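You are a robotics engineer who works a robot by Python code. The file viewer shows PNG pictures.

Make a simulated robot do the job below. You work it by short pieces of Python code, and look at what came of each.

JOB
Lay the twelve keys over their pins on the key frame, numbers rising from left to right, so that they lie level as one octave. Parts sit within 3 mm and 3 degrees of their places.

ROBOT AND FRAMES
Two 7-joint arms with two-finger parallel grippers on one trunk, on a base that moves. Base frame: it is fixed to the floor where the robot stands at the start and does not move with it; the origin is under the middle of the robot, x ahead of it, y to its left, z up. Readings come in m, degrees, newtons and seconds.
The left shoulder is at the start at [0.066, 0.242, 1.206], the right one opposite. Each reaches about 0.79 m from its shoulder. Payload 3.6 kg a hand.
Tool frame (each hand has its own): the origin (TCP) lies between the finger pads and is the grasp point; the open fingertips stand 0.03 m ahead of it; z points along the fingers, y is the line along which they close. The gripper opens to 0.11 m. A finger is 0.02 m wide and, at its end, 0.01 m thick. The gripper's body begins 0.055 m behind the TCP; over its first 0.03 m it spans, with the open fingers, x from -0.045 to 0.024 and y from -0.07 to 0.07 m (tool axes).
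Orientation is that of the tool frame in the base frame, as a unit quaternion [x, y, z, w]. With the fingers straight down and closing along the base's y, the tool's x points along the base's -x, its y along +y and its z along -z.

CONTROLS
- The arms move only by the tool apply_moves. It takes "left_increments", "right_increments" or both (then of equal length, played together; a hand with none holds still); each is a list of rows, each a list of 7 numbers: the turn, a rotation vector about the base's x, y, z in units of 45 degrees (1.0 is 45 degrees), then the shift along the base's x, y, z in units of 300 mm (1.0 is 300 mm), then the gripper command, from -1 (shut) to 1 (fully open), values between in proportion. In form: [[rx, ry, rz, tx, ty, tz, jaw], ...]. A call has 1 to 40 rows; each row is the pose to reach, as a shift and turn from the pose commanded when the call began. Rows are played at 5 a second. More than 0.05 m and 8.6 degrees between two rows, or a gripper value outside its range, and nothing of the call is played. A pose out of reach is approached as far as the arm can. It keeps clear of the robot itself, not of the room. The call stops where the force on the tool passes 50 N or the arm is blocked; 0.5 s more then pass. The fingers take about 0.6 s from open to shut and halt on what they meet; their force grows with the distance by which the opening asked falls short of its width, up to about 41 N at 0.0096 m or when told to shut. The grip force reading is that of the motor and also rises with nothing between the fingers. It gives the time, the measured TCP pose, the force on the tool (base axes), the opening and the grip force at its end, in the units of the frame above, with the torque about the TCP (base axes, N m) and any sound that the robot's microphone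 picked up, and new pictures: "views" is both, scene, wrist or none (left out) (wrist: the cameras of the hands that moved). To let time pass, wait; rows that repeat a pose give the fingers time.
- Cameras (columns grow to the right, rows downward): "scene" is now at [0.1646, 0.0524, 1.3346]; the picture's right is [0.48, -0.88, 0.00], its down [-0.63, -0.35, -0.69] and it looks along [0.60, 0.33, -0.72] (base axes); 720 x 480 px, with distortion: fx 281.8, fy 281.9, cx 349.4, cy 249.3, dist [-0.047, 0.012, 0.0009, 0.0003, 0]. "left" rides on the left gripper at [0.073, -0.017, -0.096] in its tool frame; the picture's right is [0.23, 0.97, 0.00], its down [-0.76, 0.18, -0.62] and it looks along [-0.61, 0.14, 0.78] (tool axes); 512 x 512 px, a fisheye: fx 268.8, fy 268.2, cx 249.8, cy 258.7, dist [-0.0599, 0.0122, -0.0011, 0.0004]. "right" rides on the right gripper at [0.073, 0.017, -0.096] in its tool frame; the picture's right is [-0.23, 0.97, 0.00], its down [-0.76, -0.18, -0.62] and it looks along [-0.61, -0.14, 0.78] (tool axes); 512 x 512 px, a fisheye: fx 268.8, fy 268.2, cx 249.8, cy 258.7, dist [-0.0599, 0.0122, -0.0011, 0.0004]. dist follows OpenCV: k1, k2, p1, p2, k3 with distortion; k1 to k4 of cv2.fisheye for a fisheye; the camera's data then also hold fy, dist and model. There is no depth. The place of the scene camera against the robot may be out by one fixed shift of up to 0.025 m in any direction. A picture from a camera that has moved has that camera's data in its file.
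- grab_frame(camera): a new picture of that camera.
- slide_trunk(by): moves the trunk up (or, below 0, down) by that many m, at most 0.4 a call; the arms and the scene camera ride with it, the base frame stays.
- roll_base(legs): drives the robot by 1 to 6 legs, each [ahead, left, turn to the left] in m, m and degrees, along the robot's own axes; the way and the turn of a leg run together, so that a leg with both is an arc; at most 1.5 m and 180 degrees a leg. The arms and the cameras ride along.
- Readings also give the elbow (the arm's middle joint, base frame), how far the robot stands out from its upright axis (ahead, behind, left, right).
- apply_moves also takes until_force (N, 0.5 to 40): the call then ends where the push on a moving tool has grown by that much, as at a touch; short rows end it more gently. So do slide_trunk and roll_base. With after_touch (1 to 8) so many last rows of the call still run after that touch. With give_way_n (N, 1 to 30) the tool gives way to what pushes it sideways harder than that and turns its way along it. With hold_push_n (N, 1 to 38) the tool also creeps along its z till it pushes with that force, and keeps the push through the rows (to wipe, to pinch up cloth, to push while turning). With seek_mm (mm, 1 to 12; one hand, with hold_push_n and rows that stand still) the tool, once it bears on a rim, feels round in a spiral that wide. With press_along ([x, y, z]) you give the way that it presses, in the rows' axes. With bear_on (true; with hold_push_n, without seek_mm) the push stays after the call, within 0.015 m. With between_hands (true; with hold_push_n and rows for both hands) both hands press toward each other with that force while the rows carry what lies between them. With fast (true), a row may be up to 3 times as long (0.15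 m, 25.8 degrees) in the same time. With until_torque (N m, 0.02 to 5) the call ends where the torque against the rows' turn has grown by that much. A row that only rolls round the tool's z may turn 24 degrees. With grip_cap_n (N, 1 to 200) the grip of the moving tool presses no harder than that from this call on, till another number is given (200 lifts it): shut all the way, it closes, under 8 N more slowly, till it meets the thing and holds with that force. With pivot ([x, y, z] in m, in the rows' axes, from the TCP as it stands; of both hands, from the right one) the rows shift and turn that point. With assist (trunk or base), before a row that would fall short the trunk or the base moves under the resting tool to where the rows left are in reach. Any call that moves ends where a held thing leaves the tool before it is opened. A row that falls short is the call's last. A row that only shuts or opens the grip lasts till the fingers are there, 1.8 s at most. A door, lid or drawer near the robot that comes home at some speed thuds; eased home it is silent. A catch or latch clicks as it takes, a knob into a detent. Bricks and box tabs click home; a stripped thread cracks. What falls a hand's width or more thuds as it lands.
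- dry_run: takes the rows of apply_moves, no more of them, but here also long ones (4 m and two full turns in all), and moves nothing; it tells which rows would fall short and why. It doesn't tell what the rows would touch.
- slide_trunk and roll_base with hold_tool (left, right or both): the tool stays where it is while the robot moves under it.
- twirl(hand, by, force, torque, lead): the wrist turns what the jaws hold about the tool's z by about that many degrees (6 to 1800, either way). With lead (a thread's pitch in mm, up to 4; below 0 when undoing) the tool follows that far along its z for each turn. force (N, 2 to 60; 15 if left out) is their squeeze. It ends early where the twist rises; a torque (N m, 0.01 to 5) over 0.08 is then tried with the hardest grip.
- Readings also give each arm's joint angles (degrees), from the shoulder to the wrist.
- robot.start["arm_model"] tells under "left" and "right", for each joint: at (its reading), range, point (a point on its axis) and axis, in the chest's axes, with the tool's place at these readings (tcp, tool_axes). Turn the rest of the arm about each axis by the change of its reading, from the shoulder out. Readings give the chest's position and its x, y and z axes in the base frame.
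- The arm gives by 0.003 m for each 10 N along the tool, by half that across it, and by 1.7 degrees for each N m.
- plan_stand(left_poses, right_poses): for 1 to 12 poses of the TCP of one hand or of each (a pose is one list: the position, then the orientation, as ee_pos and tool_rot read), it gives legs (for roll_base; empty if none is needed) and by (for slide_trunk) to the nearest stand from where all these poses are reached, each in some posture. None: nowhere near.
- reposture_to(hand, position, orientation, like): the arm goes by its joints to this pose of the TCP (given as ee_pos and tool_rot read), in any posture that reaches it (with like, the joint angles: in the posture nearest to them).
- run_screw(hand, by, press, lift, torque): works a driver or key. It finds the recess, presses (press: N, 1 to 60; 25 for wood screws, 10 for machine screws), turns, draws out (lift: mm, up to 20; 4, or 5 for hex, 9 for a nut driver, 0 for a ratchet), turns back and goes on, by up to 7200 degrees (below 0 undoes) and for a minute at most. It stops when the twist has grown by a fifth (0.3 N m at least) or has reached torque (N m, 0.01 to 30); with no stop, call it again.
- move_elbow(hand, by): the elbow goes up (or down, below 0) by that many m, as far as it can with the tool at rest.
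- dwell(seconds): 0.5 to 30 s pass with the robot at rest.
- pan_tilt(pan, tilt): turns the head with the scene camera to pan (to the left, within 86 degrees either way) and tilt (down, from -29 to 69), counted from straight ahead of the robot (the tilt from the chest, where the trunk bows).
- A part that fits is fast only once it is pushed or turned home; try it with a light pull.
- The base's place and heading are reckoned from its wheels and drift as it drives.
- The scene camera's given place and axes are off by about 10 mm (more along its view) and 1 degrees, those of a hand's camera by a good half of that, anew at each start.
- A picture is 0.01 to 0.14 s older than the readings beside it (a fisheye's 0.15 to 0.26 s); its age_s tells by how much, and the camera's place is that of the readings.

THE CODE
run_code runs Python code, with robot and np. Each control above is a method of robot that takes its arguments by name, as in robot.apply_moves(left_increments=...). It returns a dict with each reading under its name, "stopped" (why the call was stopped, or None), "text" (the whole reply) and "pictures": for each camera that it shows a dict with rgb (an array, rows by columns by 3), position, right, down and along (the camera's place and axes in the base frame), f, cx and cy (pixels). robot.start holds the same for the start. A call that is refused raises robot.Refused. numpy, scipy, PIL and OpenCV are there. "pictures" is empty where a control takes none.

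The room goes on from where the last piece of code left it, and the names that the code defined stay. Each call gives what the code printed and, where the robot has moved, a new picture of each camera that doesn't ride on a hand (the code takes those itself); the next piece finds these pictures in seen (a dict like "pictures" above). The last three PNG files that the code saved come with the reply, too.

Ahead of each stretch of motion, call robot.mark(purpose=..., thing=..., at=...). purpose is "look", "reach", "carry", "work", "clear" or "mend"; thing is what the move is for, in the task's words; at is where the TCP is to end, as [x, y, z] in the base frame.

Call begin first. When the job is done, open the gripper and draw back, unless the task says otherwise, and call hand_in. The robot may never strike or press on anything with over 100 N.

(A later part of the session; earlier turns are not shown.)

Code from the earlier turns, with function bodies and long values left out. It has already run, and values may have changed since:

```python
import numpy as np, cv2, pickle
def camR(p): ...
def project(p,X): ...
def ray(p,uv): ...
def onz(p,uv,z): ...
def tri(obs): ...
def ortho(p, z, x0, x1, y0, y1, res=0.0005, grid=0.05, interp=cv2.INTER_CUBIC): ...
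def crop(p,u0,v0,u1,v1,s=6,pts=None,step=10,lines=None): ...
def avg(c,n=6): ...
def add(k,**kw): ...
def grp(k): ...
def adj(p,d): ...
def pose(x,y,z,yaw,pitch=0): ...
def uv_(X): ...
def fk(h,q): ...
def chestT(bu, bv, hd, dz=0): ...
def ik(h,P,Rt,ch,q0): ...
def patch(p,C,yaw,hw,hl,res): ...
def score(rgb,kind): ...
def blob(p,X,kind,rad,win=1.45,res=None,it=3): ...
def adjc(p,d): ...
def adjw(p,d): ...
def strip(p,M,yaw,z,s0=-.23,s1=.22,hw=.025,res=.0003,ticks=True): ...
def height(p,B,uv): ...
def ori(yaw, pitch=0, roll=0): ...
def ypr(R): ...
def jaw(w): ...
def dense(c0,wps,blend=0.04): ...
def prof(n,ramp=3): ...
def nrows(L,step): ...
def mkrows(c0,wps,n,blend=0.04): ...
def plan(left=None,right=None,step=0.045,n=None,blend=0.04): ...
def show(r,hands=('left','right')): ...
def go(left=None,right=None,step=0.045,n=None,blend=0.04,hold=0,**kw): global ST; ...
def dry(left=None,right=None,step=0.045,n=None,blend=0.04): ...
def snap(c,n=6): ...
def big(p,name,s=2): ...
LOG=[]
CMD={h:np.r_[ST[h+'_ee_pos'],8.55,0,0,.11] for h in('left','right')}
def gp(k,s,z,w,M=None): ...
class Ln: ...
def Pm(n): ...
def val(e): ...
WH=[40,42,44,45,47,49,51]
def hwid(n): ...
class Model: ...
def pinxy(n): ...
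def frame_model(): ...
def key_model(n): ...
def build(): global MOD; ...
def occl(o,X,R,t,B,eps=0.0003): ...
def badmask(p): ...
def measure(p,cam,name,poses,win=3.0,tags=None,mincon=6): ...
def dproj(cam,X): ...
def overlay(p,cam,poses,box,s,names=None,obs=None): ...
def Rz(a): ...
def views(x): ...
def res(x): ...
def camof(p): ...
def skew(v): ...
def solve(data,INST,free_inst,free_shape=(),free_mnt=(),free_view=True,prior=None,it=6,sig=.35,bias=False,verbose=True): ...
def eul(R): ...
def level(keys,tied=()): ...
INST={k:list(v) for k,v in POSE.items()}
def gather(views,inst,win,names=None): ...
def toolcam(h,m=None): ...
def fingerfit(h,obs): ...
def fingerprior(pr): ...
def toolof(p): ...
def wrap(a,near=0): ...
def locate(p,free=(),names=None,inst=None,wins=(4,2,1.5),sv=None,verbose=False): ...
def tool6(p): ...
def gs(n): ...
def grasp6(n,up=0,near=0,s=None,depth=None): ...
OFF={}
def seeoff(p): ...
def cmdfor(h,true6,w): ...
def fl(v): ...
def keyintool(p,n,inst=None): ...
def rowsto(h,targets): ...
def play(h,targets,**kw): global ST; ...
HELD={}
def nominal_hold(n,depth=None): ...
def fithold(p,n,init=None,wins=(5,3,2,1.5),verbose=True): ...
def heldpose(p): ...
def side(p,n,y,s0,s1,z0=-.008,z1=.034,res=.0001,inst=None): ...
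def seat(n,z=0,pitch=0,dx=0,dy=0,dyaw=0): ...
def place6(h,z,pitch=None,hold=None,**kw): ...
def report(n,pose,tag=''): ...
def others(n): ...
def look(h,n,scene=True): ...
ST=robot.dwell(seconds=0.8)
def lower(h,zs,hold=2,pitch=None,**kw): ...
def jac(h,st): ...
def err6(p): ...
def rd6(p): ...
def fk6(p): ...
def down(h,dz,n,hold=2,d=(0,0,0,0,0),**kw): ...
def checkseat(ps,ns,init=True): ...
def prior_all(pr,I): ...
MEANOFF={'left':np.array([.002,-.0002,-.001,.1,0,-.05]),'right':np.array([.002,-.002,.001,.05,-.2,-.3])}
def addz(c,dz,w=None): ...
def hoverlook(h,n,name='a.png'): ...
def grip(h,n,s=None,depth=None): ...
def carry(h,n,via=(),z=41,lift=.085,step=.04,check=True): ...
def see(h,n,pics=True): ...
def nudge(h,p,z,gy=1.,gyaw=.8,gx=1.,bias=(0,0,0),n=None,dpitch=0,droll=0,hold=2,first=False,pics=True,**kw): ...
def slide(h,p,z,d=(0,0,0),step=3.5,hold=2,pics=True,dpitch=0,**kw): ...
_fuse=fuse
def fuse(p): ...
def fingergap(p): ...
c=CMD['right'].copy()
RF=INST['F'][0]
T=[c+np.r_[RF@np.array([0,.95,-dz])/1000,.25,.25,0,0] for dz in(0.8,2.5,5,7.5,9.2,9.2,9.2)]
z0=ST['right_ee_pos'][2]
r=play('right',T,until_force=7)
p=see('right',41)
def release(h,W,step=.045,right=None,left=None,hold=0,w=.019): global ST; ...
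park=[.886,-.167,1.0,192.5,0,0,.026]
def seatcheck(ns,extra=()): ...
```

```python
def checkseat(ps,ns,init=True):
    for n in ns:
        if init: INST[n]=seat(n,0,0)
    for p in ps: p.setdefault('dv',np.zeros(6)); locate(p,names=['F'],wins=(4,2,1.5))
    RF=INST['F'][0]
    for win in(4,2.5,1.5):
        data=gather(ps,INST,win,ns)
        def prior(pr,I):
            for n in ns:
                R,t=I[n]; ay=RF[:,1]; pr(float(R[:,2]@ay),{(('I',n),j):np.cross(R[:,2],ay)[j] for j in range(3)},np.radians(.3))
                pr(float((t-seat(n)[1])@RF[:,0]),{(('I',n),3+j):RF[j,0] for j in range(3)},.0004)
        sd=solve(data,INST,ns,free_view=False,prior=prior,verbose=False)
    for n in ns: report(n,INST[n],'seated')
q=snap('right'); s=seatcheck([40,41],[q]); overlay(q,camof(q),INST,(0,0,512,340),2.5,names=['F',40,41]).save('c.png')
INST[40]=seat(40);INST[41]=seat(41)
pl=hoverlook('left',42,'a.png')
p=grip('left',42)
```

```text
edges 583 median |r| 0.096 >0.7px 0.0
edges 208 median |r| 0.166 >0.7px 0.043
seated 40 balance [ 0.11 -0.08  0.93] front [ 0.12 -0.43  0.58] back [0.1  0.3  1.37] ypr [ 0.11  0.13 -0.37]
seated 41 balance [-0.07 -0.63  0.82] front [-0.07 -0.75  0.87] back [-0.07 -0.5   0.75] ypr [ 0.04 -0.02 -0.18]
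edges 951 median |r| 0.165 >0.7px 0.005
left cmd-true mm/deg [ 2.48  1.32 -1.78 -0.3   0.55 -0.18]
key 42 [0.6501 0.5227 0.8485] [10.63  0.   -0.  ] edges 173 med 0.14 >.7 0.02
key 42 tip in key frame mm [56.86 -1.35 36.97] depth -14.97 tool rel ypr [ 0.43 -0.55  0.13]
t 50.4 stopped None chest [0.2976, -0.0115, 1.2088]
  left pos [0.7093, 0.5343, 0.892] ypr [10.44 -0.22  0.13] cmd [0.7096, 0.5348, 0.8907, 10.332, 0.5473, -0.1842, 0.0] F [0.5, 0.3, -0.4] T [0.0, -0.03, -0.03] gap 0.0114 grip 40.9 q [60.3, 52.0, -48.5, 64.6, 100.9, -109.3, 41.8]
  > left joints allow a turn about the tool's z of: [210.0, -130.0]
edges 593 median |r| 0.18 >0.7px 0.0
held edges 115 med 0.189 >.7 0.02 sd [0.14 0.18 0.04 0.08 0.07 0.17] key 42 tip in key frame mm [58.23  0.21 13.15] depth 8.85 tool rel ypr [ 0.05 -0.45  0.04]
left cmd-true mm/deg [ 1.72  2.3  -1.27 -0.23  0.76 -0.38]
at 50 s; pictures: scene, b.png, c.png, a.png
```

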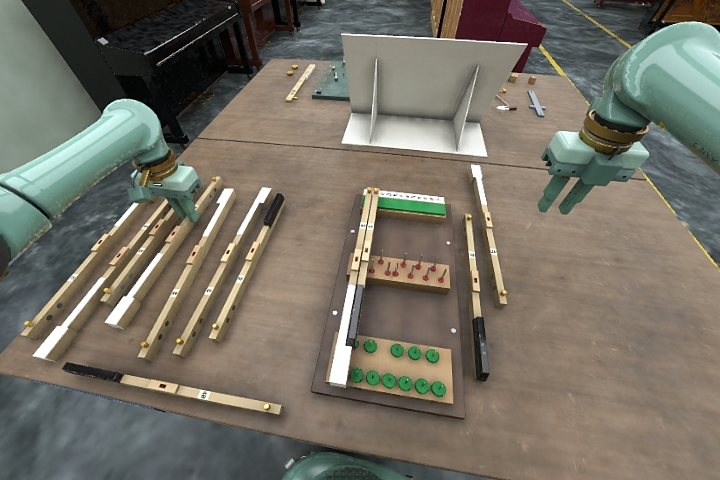

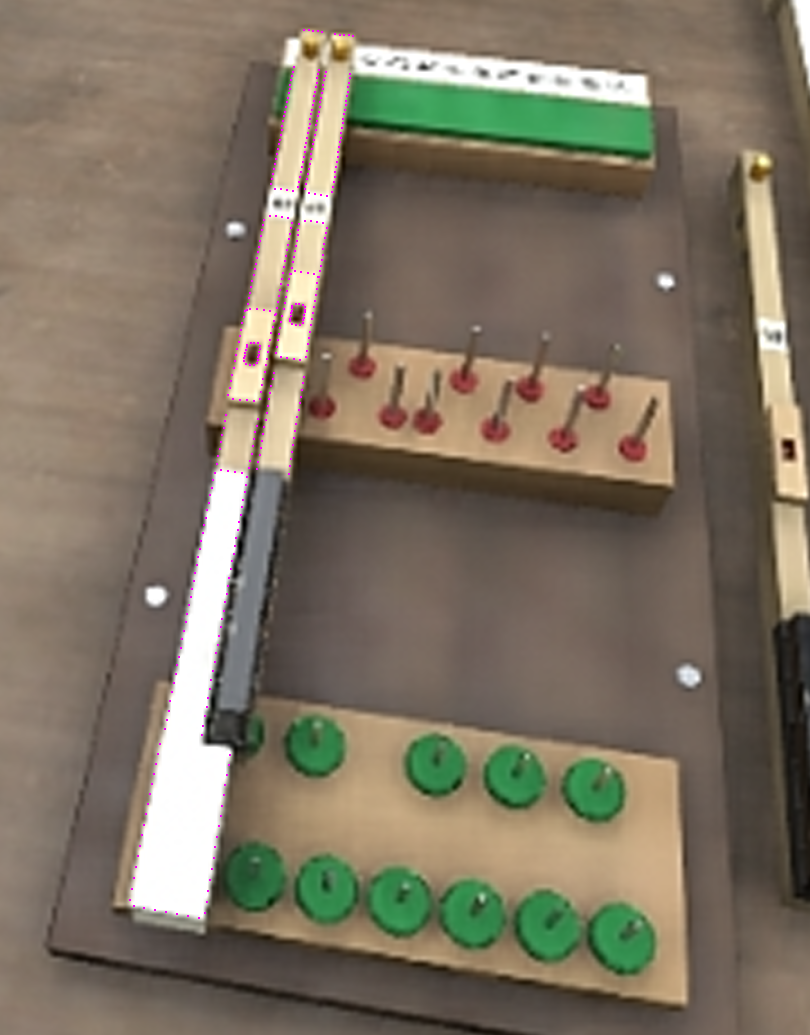

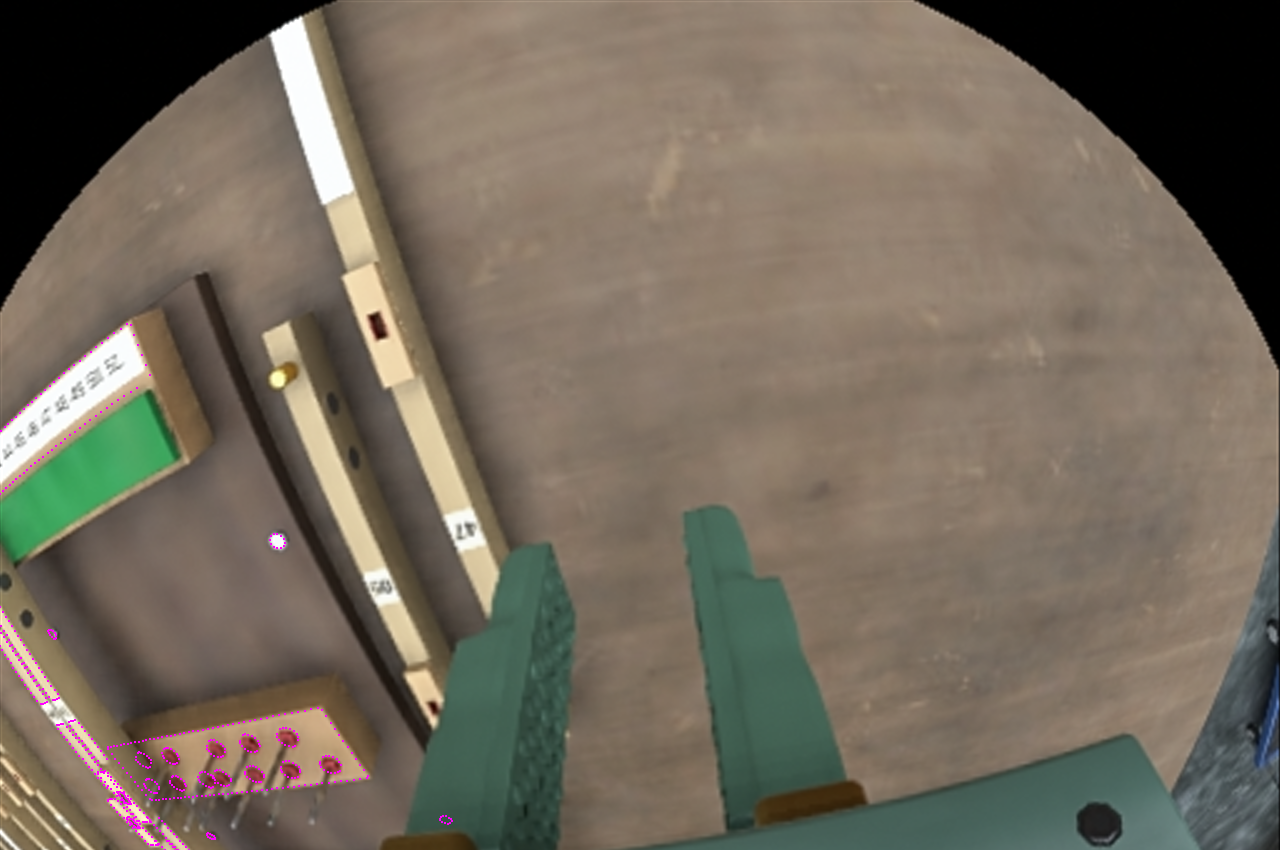

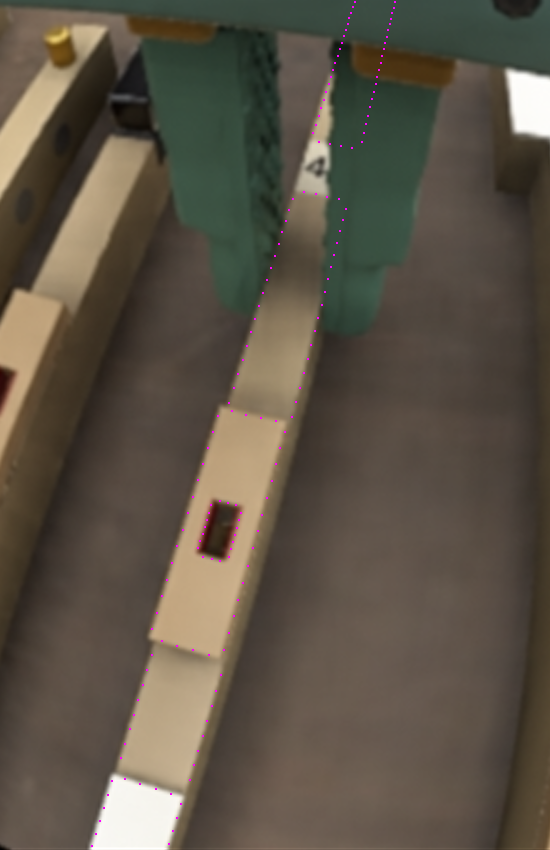

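```python
def carry(h,n,via=(),z=42,lift=.085,step=.04,aim=(0,0,0),pre=None):
    global ST
    OFF[h]=MEANOFF[h].copy(); th=np.array(cmdfor(h,place6(h,z,dx=aim[0],dy=aim[1],dyaw=aim[2]),0))
    W=[addz(CMD[h],lift)]+list(via)+[addz(th,.03),addz(th,.009)]
    rows=plan(**{h:W},step=step)[0][h+'_increments']
    for dz in(.005,.002,0,0,0):
        r_=list(rows[-1]); r_[5]=float((th[2]+dz-CMD[h][2])/.3); rows.append(r_)
    if len(rows)>40: print('too many rows',len(rows)); return
    r=robot.dry_run(**{h+'_increments':rows})
    if 'every row is in reach' not in r['text']: print(r['text']); return
    robot.mark(purpose='carry',thing=f'key {n}',at=fl(th))
    r=robot.apply_moves(**{h+'_increments':rows}); ST=r; CMD[h]=th; LOG.append(({h:W},{}, {k:v for k,v in r.items() if k!='pictures'})); show(r,[h])
    return see(h,n)
MEANOFF['left']=np.array([.0017,-.0005,-.001,.15,-.1,-.05])
p=carry('left',42)
```

```text
t 54.7 stopped None chest [0.2977, -0.0117, 1.209]
  left pos [0.7617, 0.1161, 0.9758] ypr [11.94  1.14 -0.12] cmd [0.7615, 0.1151, 0.974, 11.9127, 1.6458, -0.0103, 0.0] F [0.4, 0.1, -0.6] T [0.01, -0.03, 0.01] gap 0.0114 grip 41.5 q [79.8, 15.3, -71.7, 82.3, 113.6, -124.4, 109.2]
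  > left joints allow a turn about the tool's z of: [300.0, -70.0]
edges 256 median |r| 0.091 >0.7px 0.0
held edges 99 med 0.242 >.7 0.16 sd [0.14 0.16 0.05 0.07 0.08 0.16] key 42 tip in key frame mm [58.2   0.15 13.13] depth 8.87 tool rel ypr [ 0.09 -0.46  0.03]
left cmd-true mm/deg [ 1.57 -1.58 -1.34 -0.04  0.55  0.05]
  frame edges 256 dv [ 0.02  0.    0.   -0.67  0.91 -0.67]
hand cam 42 balance [-0.13  0.88 43.01] front [-0.06  0.44 38.19] back [-0.2   1.39 48.42] ypr [ 0.14  1.56 -0.08]
edges 482 median |r| 0.101 >0.7px 0.006
scene(197) 42 balance [ 0.14  0.79 42.95] front [ 0.21 -0.16 38.28] back [ 0.07  1.86 48.19] ypr [ 0.31  1.51 -0.08]
fused 42 balance [-0.01  0.95 43.01] front [ 0.05  0.44 38.19] back [-0.09  1.52 48.42] ypr [ 0.17  1.56 -0.08]
err6 [-1.57  1.58  1.34 -0.16  0.53  0.04]
at 55 s; pictures: scene, a.png, b.png
```

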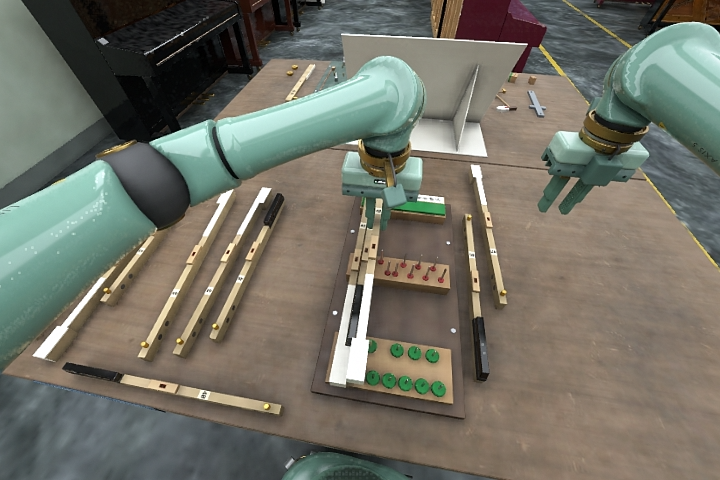

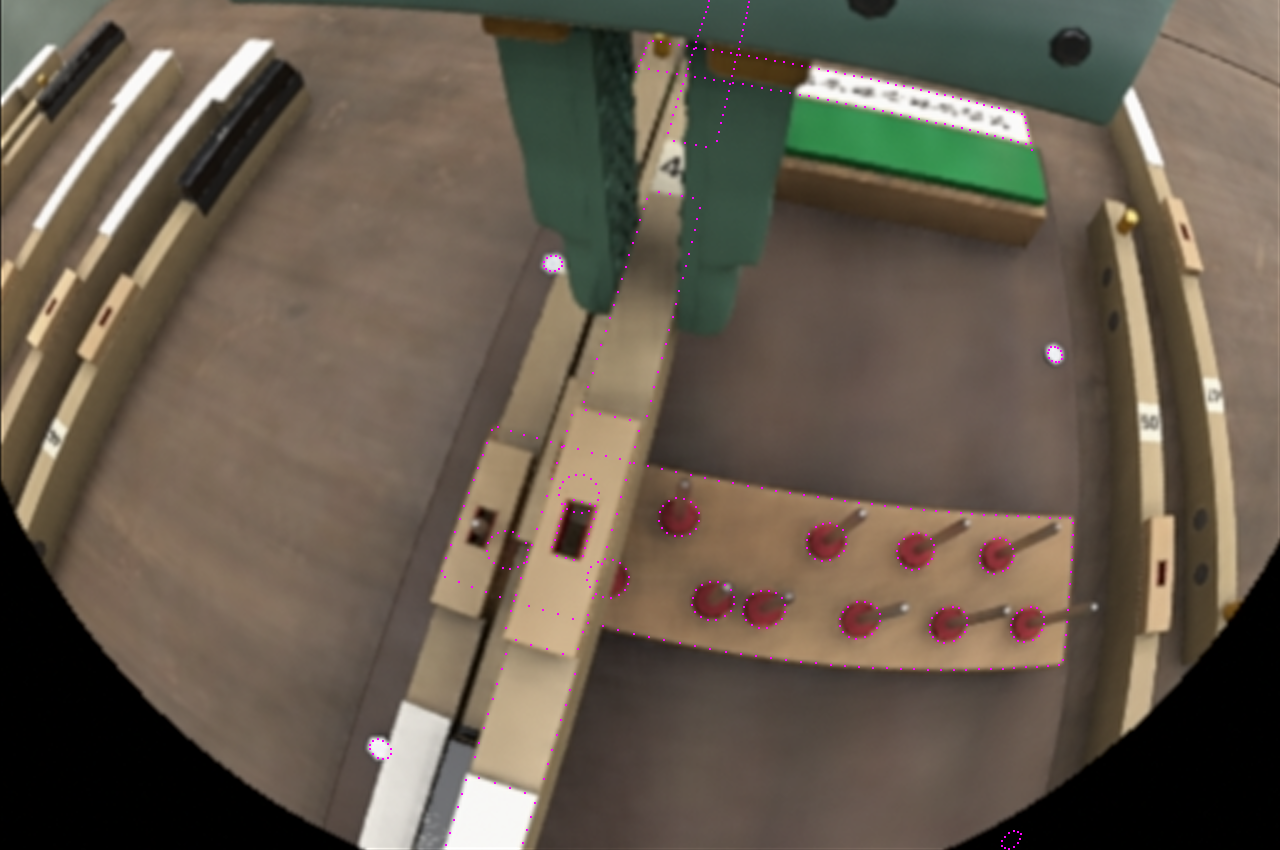

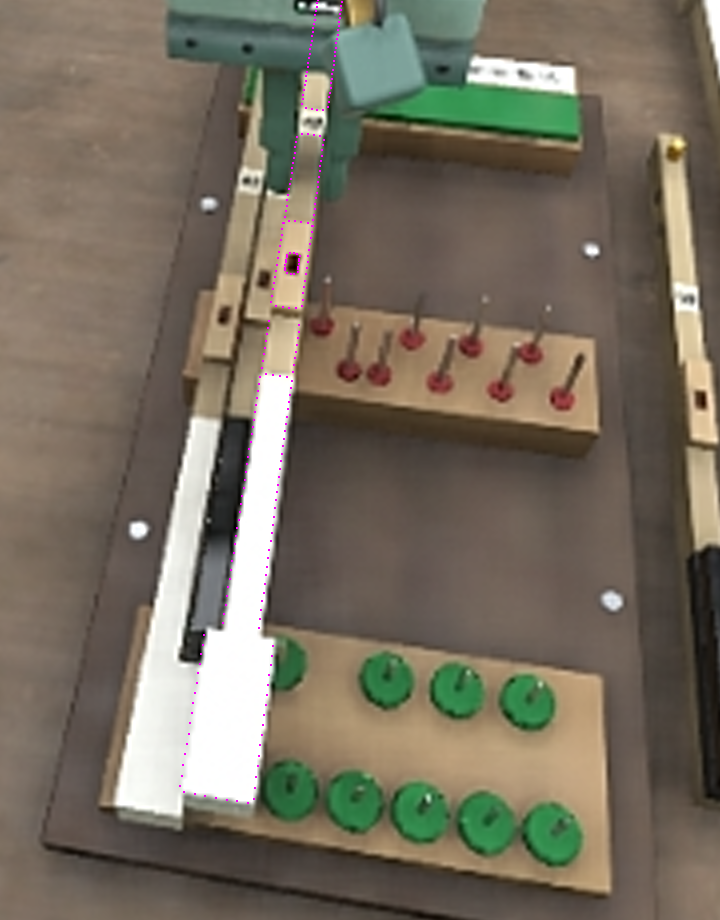

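```python
p=slide('left',p,31.5,d=(-.4,-.85,-.1),dpitch=.5,step=2.8,until_force=5)
```

```text
t 56.5 stopped None chest [0.2977, -0.0116, 1.209]
  left pos [0.7611, 0.1135, 0.9657] ypr [11.93  1.5   0.07] cmd [0.7613, 0.1141, 0.9625, 11.8127, 2.1458, -0.0103, 0.0] F [1.4, 1.5, 2.3] T [0.0, 0.11, -0.07] gap 0.0114 grip 40.7 q [78.7, 15.0, -71.9, 82.2, 111.6, -123.4, 108.5]
  > left joints allow a turn about the tool's z of: [290.0, -70.0]
force in frame [1.7 1.2 2.3] torque [ 0.02  0.11 -0.07]
edges 240 median |r| 0.084 >0.7px 0.004
held edges 107 med 0.216 >.7 0.11 sd [0.14 0.16 0.05 0.07 0.07 0.16] key 42 tip in key frame mm [58.18  0.23 13.15] depth 8.85 tool rel ypr [ 0.14 -0.45  0.03]
left cmd-true mm/deg [ 1.81 -0.8  -2.77 -0.1   0.75 -0.13]
  frame edges 240 dv [ 0.01 -0.08  0.06 -0.66 -0.02 -0.59]
hand cam 42 balance [-0.67 -0.54 32.62] front [-0.58 -0.71 26.91] back [-0.78 -0.36 39.02] ypr [0.05 1.84 0.09]
edges 474 median |r| 0.104 >0.7px 0.011
scene(208) 42 balance [-0.39 -0.63 32.56] front [-0.31 -1.2  26.96] back [-0.49  0.01 38.83] ypr [0.18 1.81 0.08]
fused 42 balance [-0.56 -0.48 32.62] front [-0.47 -0.67 26.91] back [-0.66 -0.26 39.02] ypr [0.06 1.84 0.09]
err6 [-1.81  0.8   2.77 -0.03  0.76  0.1 ]
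at 57 s; pictures: scene, a.png, b.png
```

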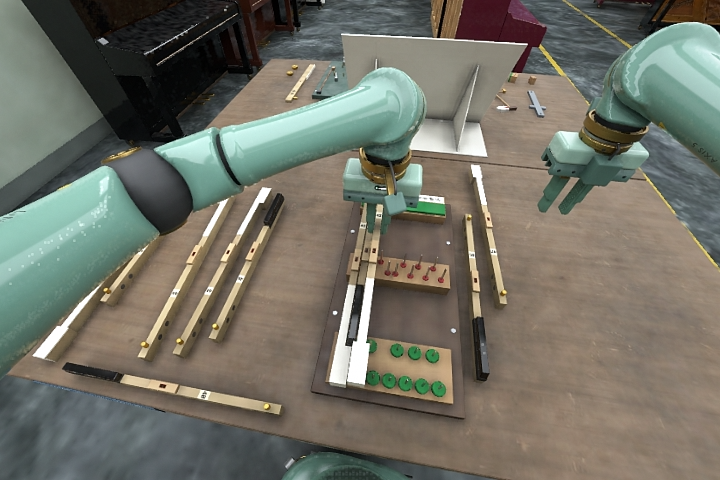

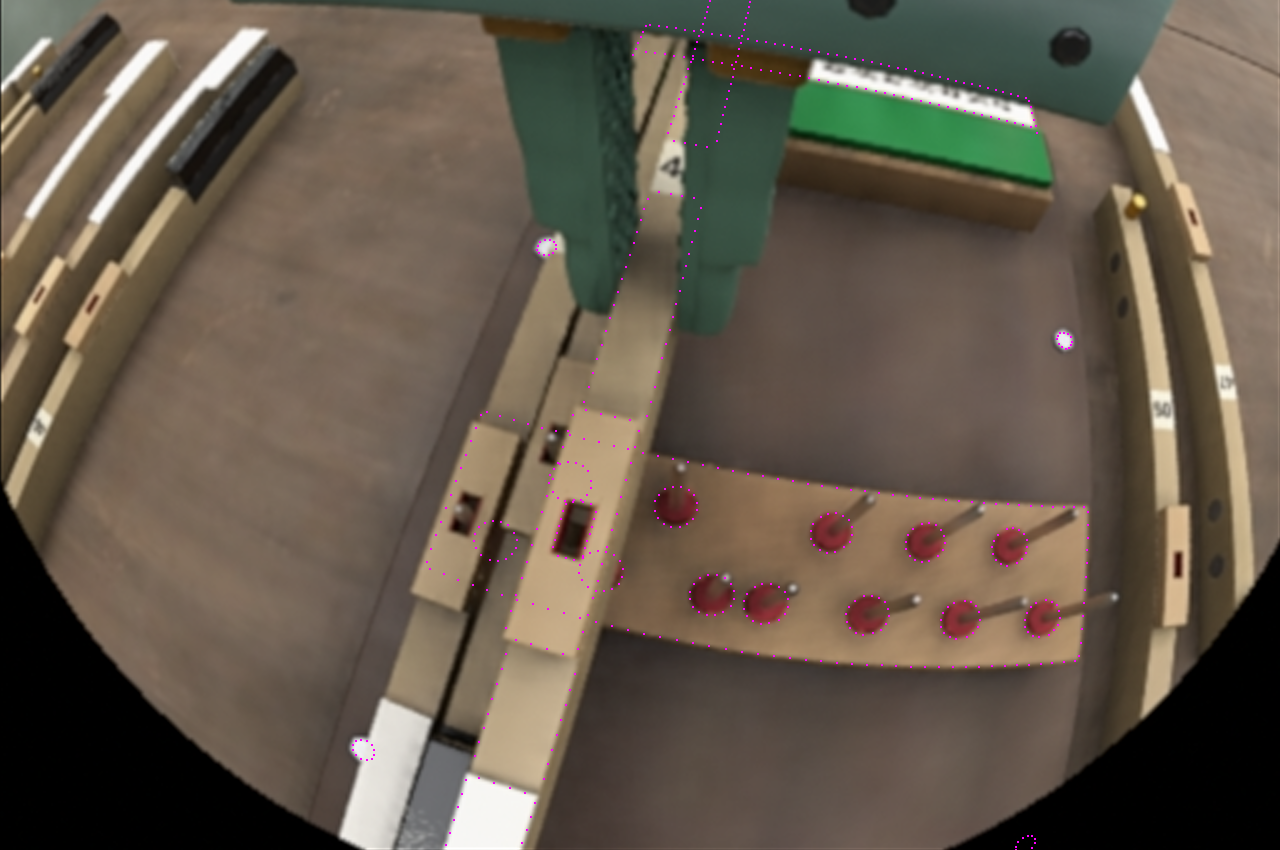

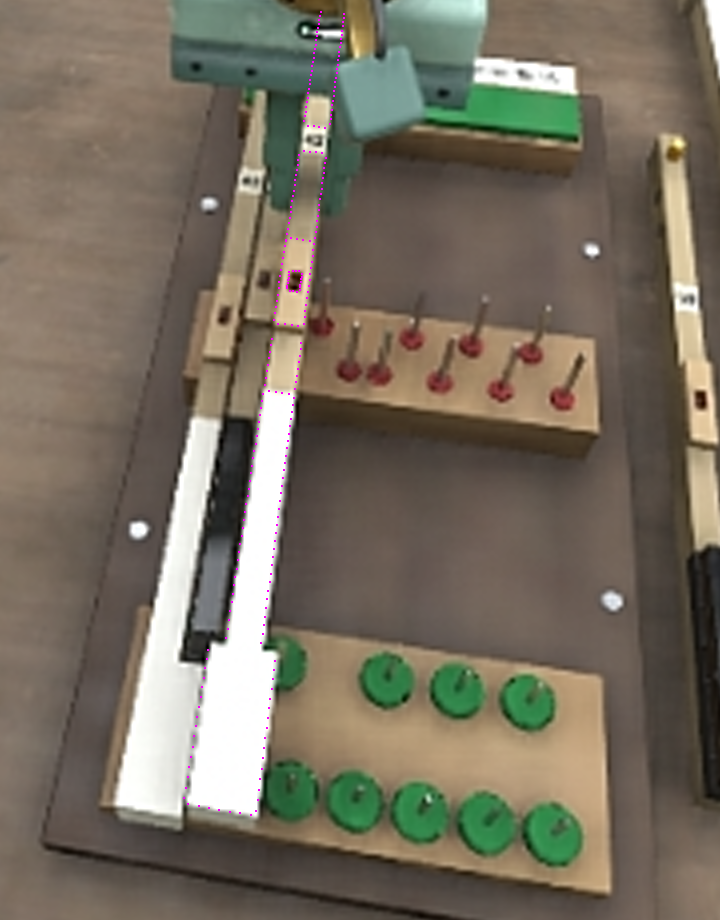

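```python
p=slide('left',p,17.5,d=(.7,.65,-.05),step=3.5,until_force=7,pics=False)
```

```text
t 58.3 stopped None chest [0.2975, -0.0118, 1.209]
  left pos [0.7607, 0.1157, 0.9475] ypr [12.06  1.51  0.07] cmd [0.7618, 0.1149, 0.9474, 11.7627, 2.1458, -0.0103, 0.0] F [-1.3, -0.4, -0.6] T [-0.05, 0.07, 0.03] gap 0.0114 grip 40.7 q [76.7, 15.0, -71.8, 81.4, 108.5, -121.5, 106.5]
  > left joints allow a turn about the tool's z of: [290.0, -70.0]
force in frame [-1.4 -0.1 -0.6] torque [-0.03  0.08  0.03]
edges 198 median |r| 0.098 >0.7px 0.015
held edges 108 med 0.242 >.7 0.11 sd [0.14 0.16 0.04 0.07 0.07 0.16] key 42 tip in key frame mm [58.19  0.23 13.11] depth 8.89 tool rel ypr [ 0.15 -0.46  0.03]
left cmd-true mm/deg [ 1.42 -1.32 -1.39 -0.24  0.75  0.06]
  frame edges 198 dv [-0.13 -0.08 -0.03 -0.72  1.26  0.48]
hand cam 42 balance [ 0.5   0.31 16.15] front [ 0.6  -0.13 10.43] back [ 0.4   0.8  22.58] ypr [ 0.14  1.85 -0.09]
edges 478 median |r| 0.103 >0.7px 0.006
scene(205) 42 balance [ 0.72  0.13 16.12] front [ 0.81 -0.81 10.41] back [ 0.61  1.18 22.53] ypr [ 0.3   1.85 -0.09]
fused 42 balance [ 0.61  0.36 16.15] front [ 0.7  -0.16 10.43] back [ 0.5   0.94 22.58] ypr [ 0.17  1.85 -0.09]
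err6 [-1.42  1.32  1.39 -0.21  0.73  0.24]
at 58 s; pictures: scene
```

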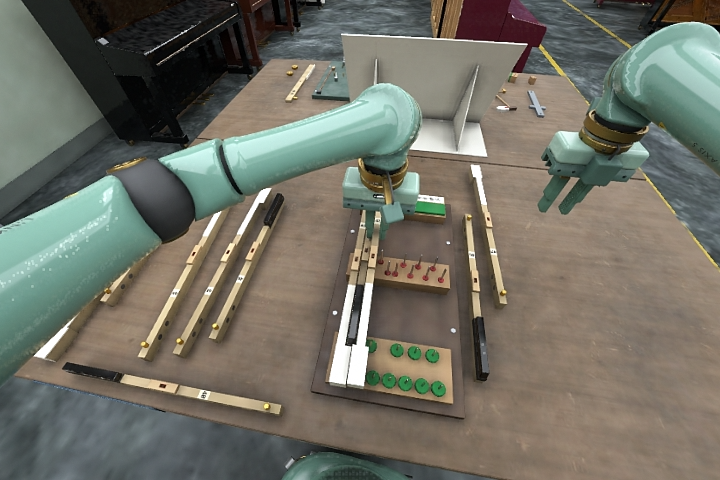

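```python
def zrel(h,p,gap=1.0):
    return p['fused'][0][2]-(fingergap(p)-(1.3 if h=='right' else 0)-gap)
p=slide('left',p,zrel('left',p),d=(-.3,-.1,0),step=2.8,until_force=7,pics=False); fingergap(p)
```

```text
fingertip above seated tops 8.79
t 59.7 stopped None chest [0.2975, -0.0117, 1.209]
  left pos [0.7611, 0.115, 0.943] ypr [11.93  1.62  0.06] cmd [0.7616, 0.1148, 0.9396, 11.7627, 2.1458, -0.0103, 0.0] F [0.3, 1.1, 2.5] T [0.02, 0.0, -0.02] gap 0.0114 grip 41.2 q [75.9, 14.9, -71.9, 81.3, 107.3, -120.8, 106.0]
  > left joints allow a turn about the tool's z of: [290.0, -70.0]
force in frame [0.5 1.  2.5] torque [ 0.02 -0.   -0.02]
edges 196 median |r| 0.103 >0.7px 0.01
held edges 108 med 0.237 >.7 0.07 sd [0.14 0.17 0.04 0.08 0.07 0.17] key 42 tip in key frame mm [58.2   0.22 13.27] depth 8.73 tool rel ypr [ 0.16 -0.39  0.06]
left cmd-true mm/deg [ 1.66 -1.12 -2.87 -0.13  0.56 -0.08]
  frame edges 196 dv [-0.06  0.    0.04 -0.87 -0.55  0.27]
hand cam 42 balance [0.05 0.3  9.56] front [0.16 0.26 3.45] back [-0.07  0.35 16.42] ypr [0.01 1.98 0.02]
edges 478 median |r| 0.101 >0.7px 0.0
scene(171) 42 balance [0.37 0.19 9.53] front [ 0.48 -0.51  3.39] back [ 0.25  0.96 16.42] ypr [0.22 1.98 0.01]
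fused 42 balance [0.18 0.36 9.56] front [0.28 0.2  3.45] back [ 0.06  0.55 16.42] ypr [0.05 1.98 0.02]
err6 [-1.66  1.12  2.87 -0.04  0.56  0.13]
fingertip above seated tops 2.45
at 60 s; pictures: scene
```

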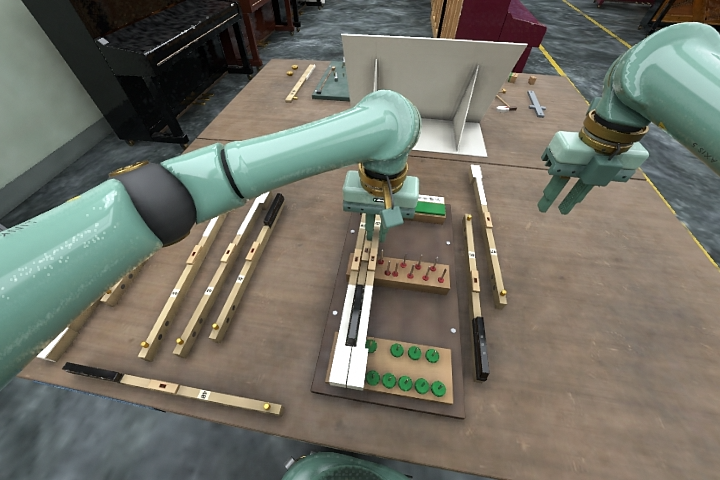

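```python
DEPTH=.007
def zrel(h,p): return p['fused'][0][2]-(fingergap(p)-(2.8 if h=='left' else 2.3))
def tonext(h,nprev,n,near,w=.024,via=(),step=.048):
    OFF[h]=MEANOFF[h].copy(); t=cmdfor(h,grasp6(n,.022,near=near),w)
    robot.mark(purpose='clear',thing=f'key {nprev}, on to key {n}',at=fl(t))
    return release(h,[addz(CMD[h],.05,.021)]+list(via)+[addz(t,.05),t],hold=2,step=step)
if tonext('left',42,43,-170):
    s=seatcheck([40,41,42]); INST[42]=seat(42);INST[41]=seat(41);INST[40]=seat(40)
    pl=hoverlook('left',43,'a.png')
```

```text
t 66.1 stopped None chest [0.2992, -0.0109, 1.2073]
  left pos [0.6183, 0.5639, 0.9122] ypr [-167.94   -0.46    0.05] cmd [0.6202, 0.5633, 0.9147, -168.3701, -0.1, -0.05, 0.024] F [-0.4, -0.2, 0.1] T [-0.04, 0.01, -0.01] gap 0.0231 grip 0.1 q [29.9, 52.4, -3.6, 84.7, 102.0, -134.5, -128.6]
  > left joints allow a turn about the tool's z of: [50.0, -310.0]
edges 518 median |r| 0.094 >0.7px 0.004
seated 40 balance [0.3  0.11 0.79] front [ 0.3  -0.03  0.3 ] back [0.3  0.28 1.36] ypr [ 0.05  0.16 -0.05]
seated 41 balance [ 0.17 -0.21  0.75] front [0.17 0.5  0.52] back [ 0.16 -1.02  1.03] ypr [-0.26  0.09 -0.01]
seated 42 balance [ 0.12 -0.3   0.55] front [ 0.12 -0.24  0.31] back [ 0.12 -0.37  0.81] ypr [-0.02  0.08  0.02]
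edges 975 median |r| 0.14 >0.7px 0.018
left cmd-true mm/deg [ 1.42  1.91  0.47 -0.38  0.27 -0.23]
key 43 [0.6539 0.5709 0.8487] [-168.54   -0.     -0.  ] edges 132 med 0.12 >.7 0.0
key 43 tip in key frame mm [36.15  2.49 35.46] depth -13.46 tool rel ypr [ 0.55 -0.37  0.18]
at 66 s; pictures: scene, b.png, a.png
```

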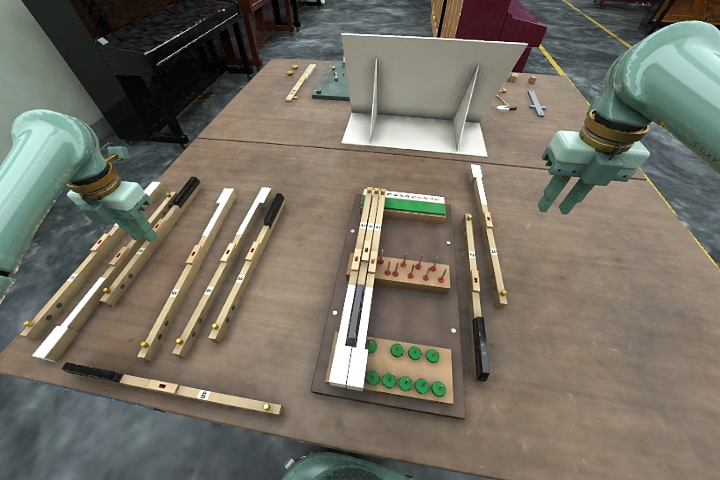

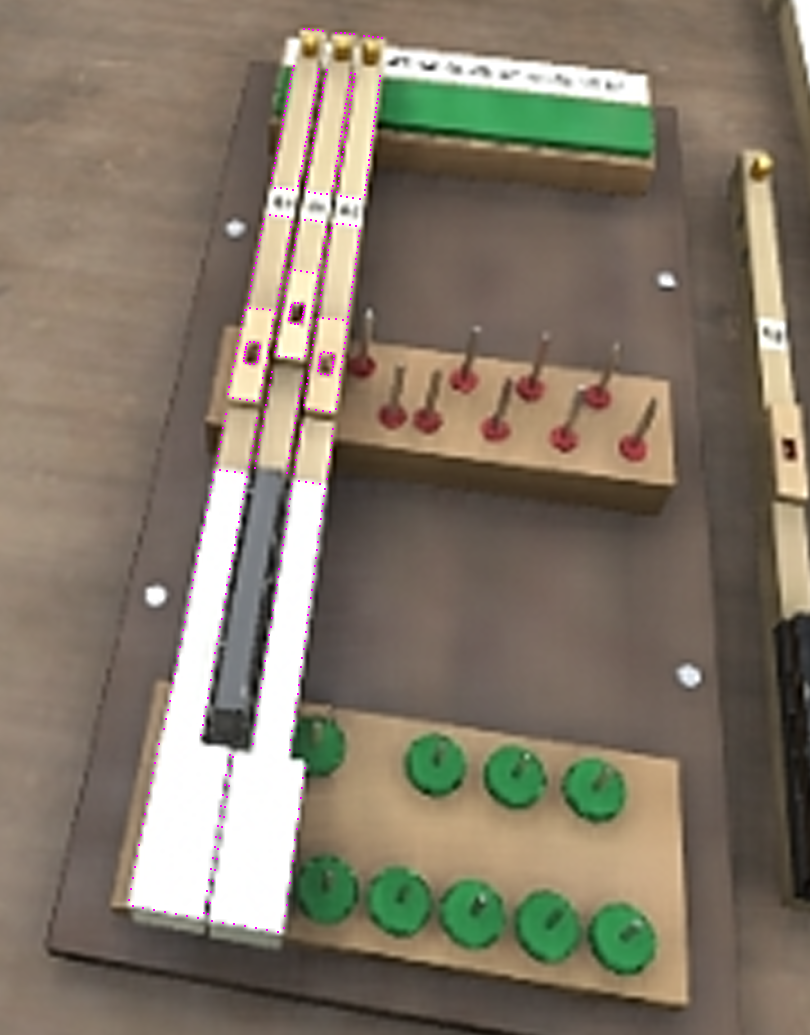

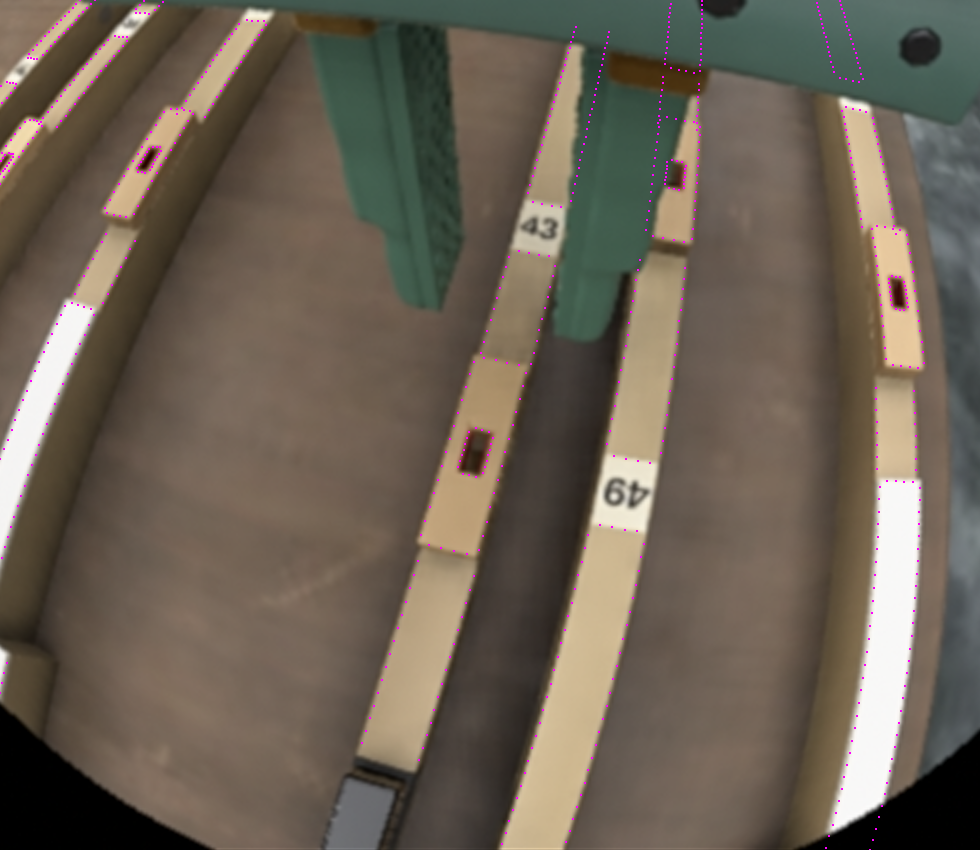

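```python
p=grip('left',43)
print(ST['left_elbow'],ST['right_elbow'])
for W,kw,r in LOG[::3]: print(r['time'],r['left_ee_pos'],r['left_elbow'],r['left_joint angles'])
```

```text
t 67.7 stopped None chest [0.2991, -0.0109, 1.2073]
  left pos [0.6183, 0.5657, 0.8953] ypr [-168.75   -0.45    0.16] cmd [0.62, 0.5657, 0.8942, -168.9231, 0.2719, -0.232, 0.0] F [-0.6, -0.6, 1.4] T [0.01, 0.12, 0.03] gap 0.0112 grip 40.8 q [29.0, 50.4, -2.7, 82.7, 97.6, -131.8, -133.2]
  > left joints allow a turn about the tool's z of: [40.0, -310.0]
edges 777 median |r| 0.177 >0.7px 0.039
held edges 101 med 0.145 >.7 0.01 sd [0.15 0.23 0.05 0.17 0.1  0.29] key 43 tip in key frame mm [35.41  0.18 16.72] depth 5.28 tool rel ypr [-0.35  0.08  0.03]
left cmd-true mm/deg [ 0.51  1.55 -1.64 -0.09  0.58 -0.3 ]
[0.3448, 0.4841, 1.0307] [0.6512, -0.3276, 1.1452]
7.9 [0.7065, 0.274, 1.0111] [0.4887, 0.4564, 1.1481] [80.6, 43.0, -68.3, 101.1, 125.2, -127.8, 114.0]
12.6 [0.7098, 0.2729, 0.8907] [0.4724, 0.4421, 1.0713] [63.6, 39.9, -65.1, 95.8, 102.7, -115.0, 101.6]
17.7 [0.7543, 0.142, 0.9675] [0.5543, 0.3511, 1.111] [77.4, 19.6, -70.1, 86.4, 112.1, -125.1, 108.3]
21.6 [0.7555, 0.1426, 0.9437] [0.5507, 0.3526, 1.0988] [74.5, 19.3, -70.0, 85.1, 107.9, -122.3, 105.7]
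25.8 [0.7556, 0.1434, 0.9512] [0.5505, 0.3508, 1.1065] [75.8, 19.5, -70.3, 85.0, 109.7, -122.8, 105.9]
35.8 [0.7076, 0.5332, 0.9161] [0.4224, 0.4906, 1.1048] [62.4, 53.3, -48.8, 66.7, 104.3, -113.6, 45.4]
40.4 [0.7073, 0.5335, 0.9161] [0.4224, 0.4906, 1.1048] [62.4, 53.3, -48.8, 66.7, 104.3, -113.6, 45.4]
50.4 [0.7093, 0.5343, 0.892] [0.4261, 0.4862, 1.0949] [60.3, 52.0, -48.5, 64.6, 100.9, -109.3, 41.8]
58.3 [0.7607, 0.1157, 0.9475] [0.561, 0.3251, 1.1024] [76.7, 15.0, -71.8, 81.4, 108.5, -121.5, 106.5]
67.7 [0.6183, 0.5657, 0.8953] [0.3448, 0.4841, 1.0307] [29.0, 50.4, -2.7, 82.7, 97.6, -131.8, -133.2]
at 68 s; pictures: scene, a.png
```

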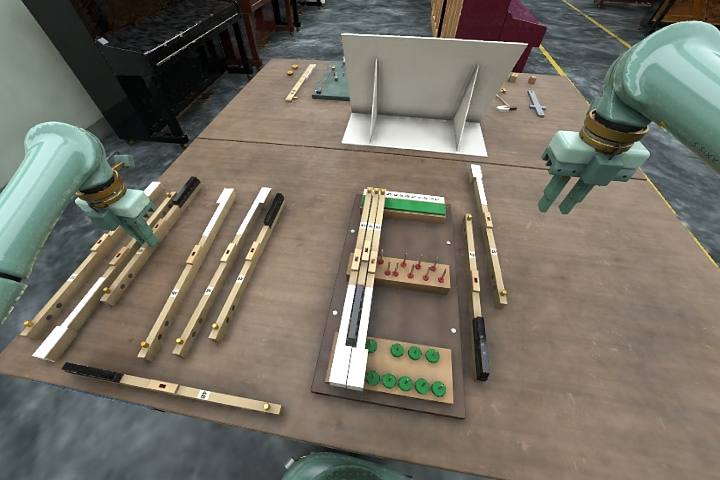

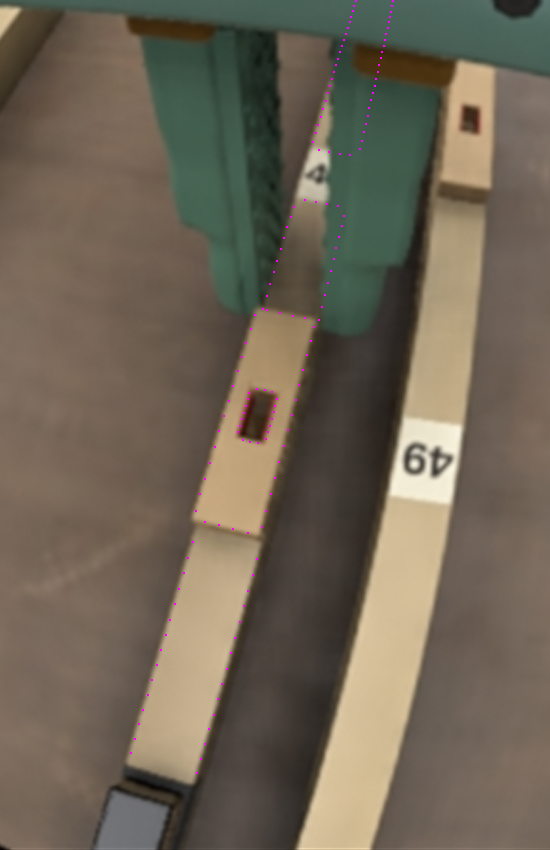

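```python
MEANOFF['left']=np.array([.0016,-.0011,-.0015,-.1,.55,0])
p=carry('left',43,z=41,step=.043)
print(ST['left_elbow'])
```

```text
t 74.4 stopped None chest [0.2985, -0.0117, 1.2095]
  left pos [0.7617, 0.1004, 0.9744] ypr [11.35  2.58  0.43] cmd [0.763, 0.1004, 0.9752, 11.265, 2.8312, 0.0407, 0.0] F [0.1, -1.8, -0.2] T [-0.01, 0.03, 0.04] gap 0.0112 grip 41.2 q [85.8, 14.3, -80.9, 81.5, 113.7, -114.9, 106.6]
  > left joints allow a turn about the tool's z of: [300.0, -70.0]
edges 241 median |r| 0.085 >0.7px 0.008
held edges 88 med 0.231 >.7 0.03 sd [0.16 0.27 0.06 0.22 0.12 0.33] key 43 tip in key frame mm [35.1   0.04 17.  ] depth 5.0 tool rel ypr [-0.09 -0.67  0.02]
left cmd-true mm/deg [ 0.9  -0.45 -0.61 -0.11  0.39 -0.26]
  frame edges 241 dv [-0.01  0.15 -0.06 -1.56  0.17 -0.78]
hand cam 43 balance [ 1.25 -0.26 39.3 ] front [ 1.47  0.43 31.  ] back [ 0.99 -1.07 48.89] ypr [-0.26  3.1   0.28]
edges 444 median |r| 0.099 >0.7px 0.007
scene(92) 43 balance [ 1.34 -0.4  39.28] front [ 1.57  0.01 30.99] back [ 1.08 -0.87 48.86] ypr [-0.15  3.1   0.27]
fused 43 balance [ 1.29 -0.23 39.3 ] front [ 1.51  0.45 31.  ] back [ 1.03 -1.02 48.89] ypr [-0.26  3.1   0.28]
err6 [-0.9   0.45  0.61  0.18  0.44  0.12]
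[0.5756, 0.3256, 1.1484]
at 74 s; pictures: scene, a.png, b.png
```

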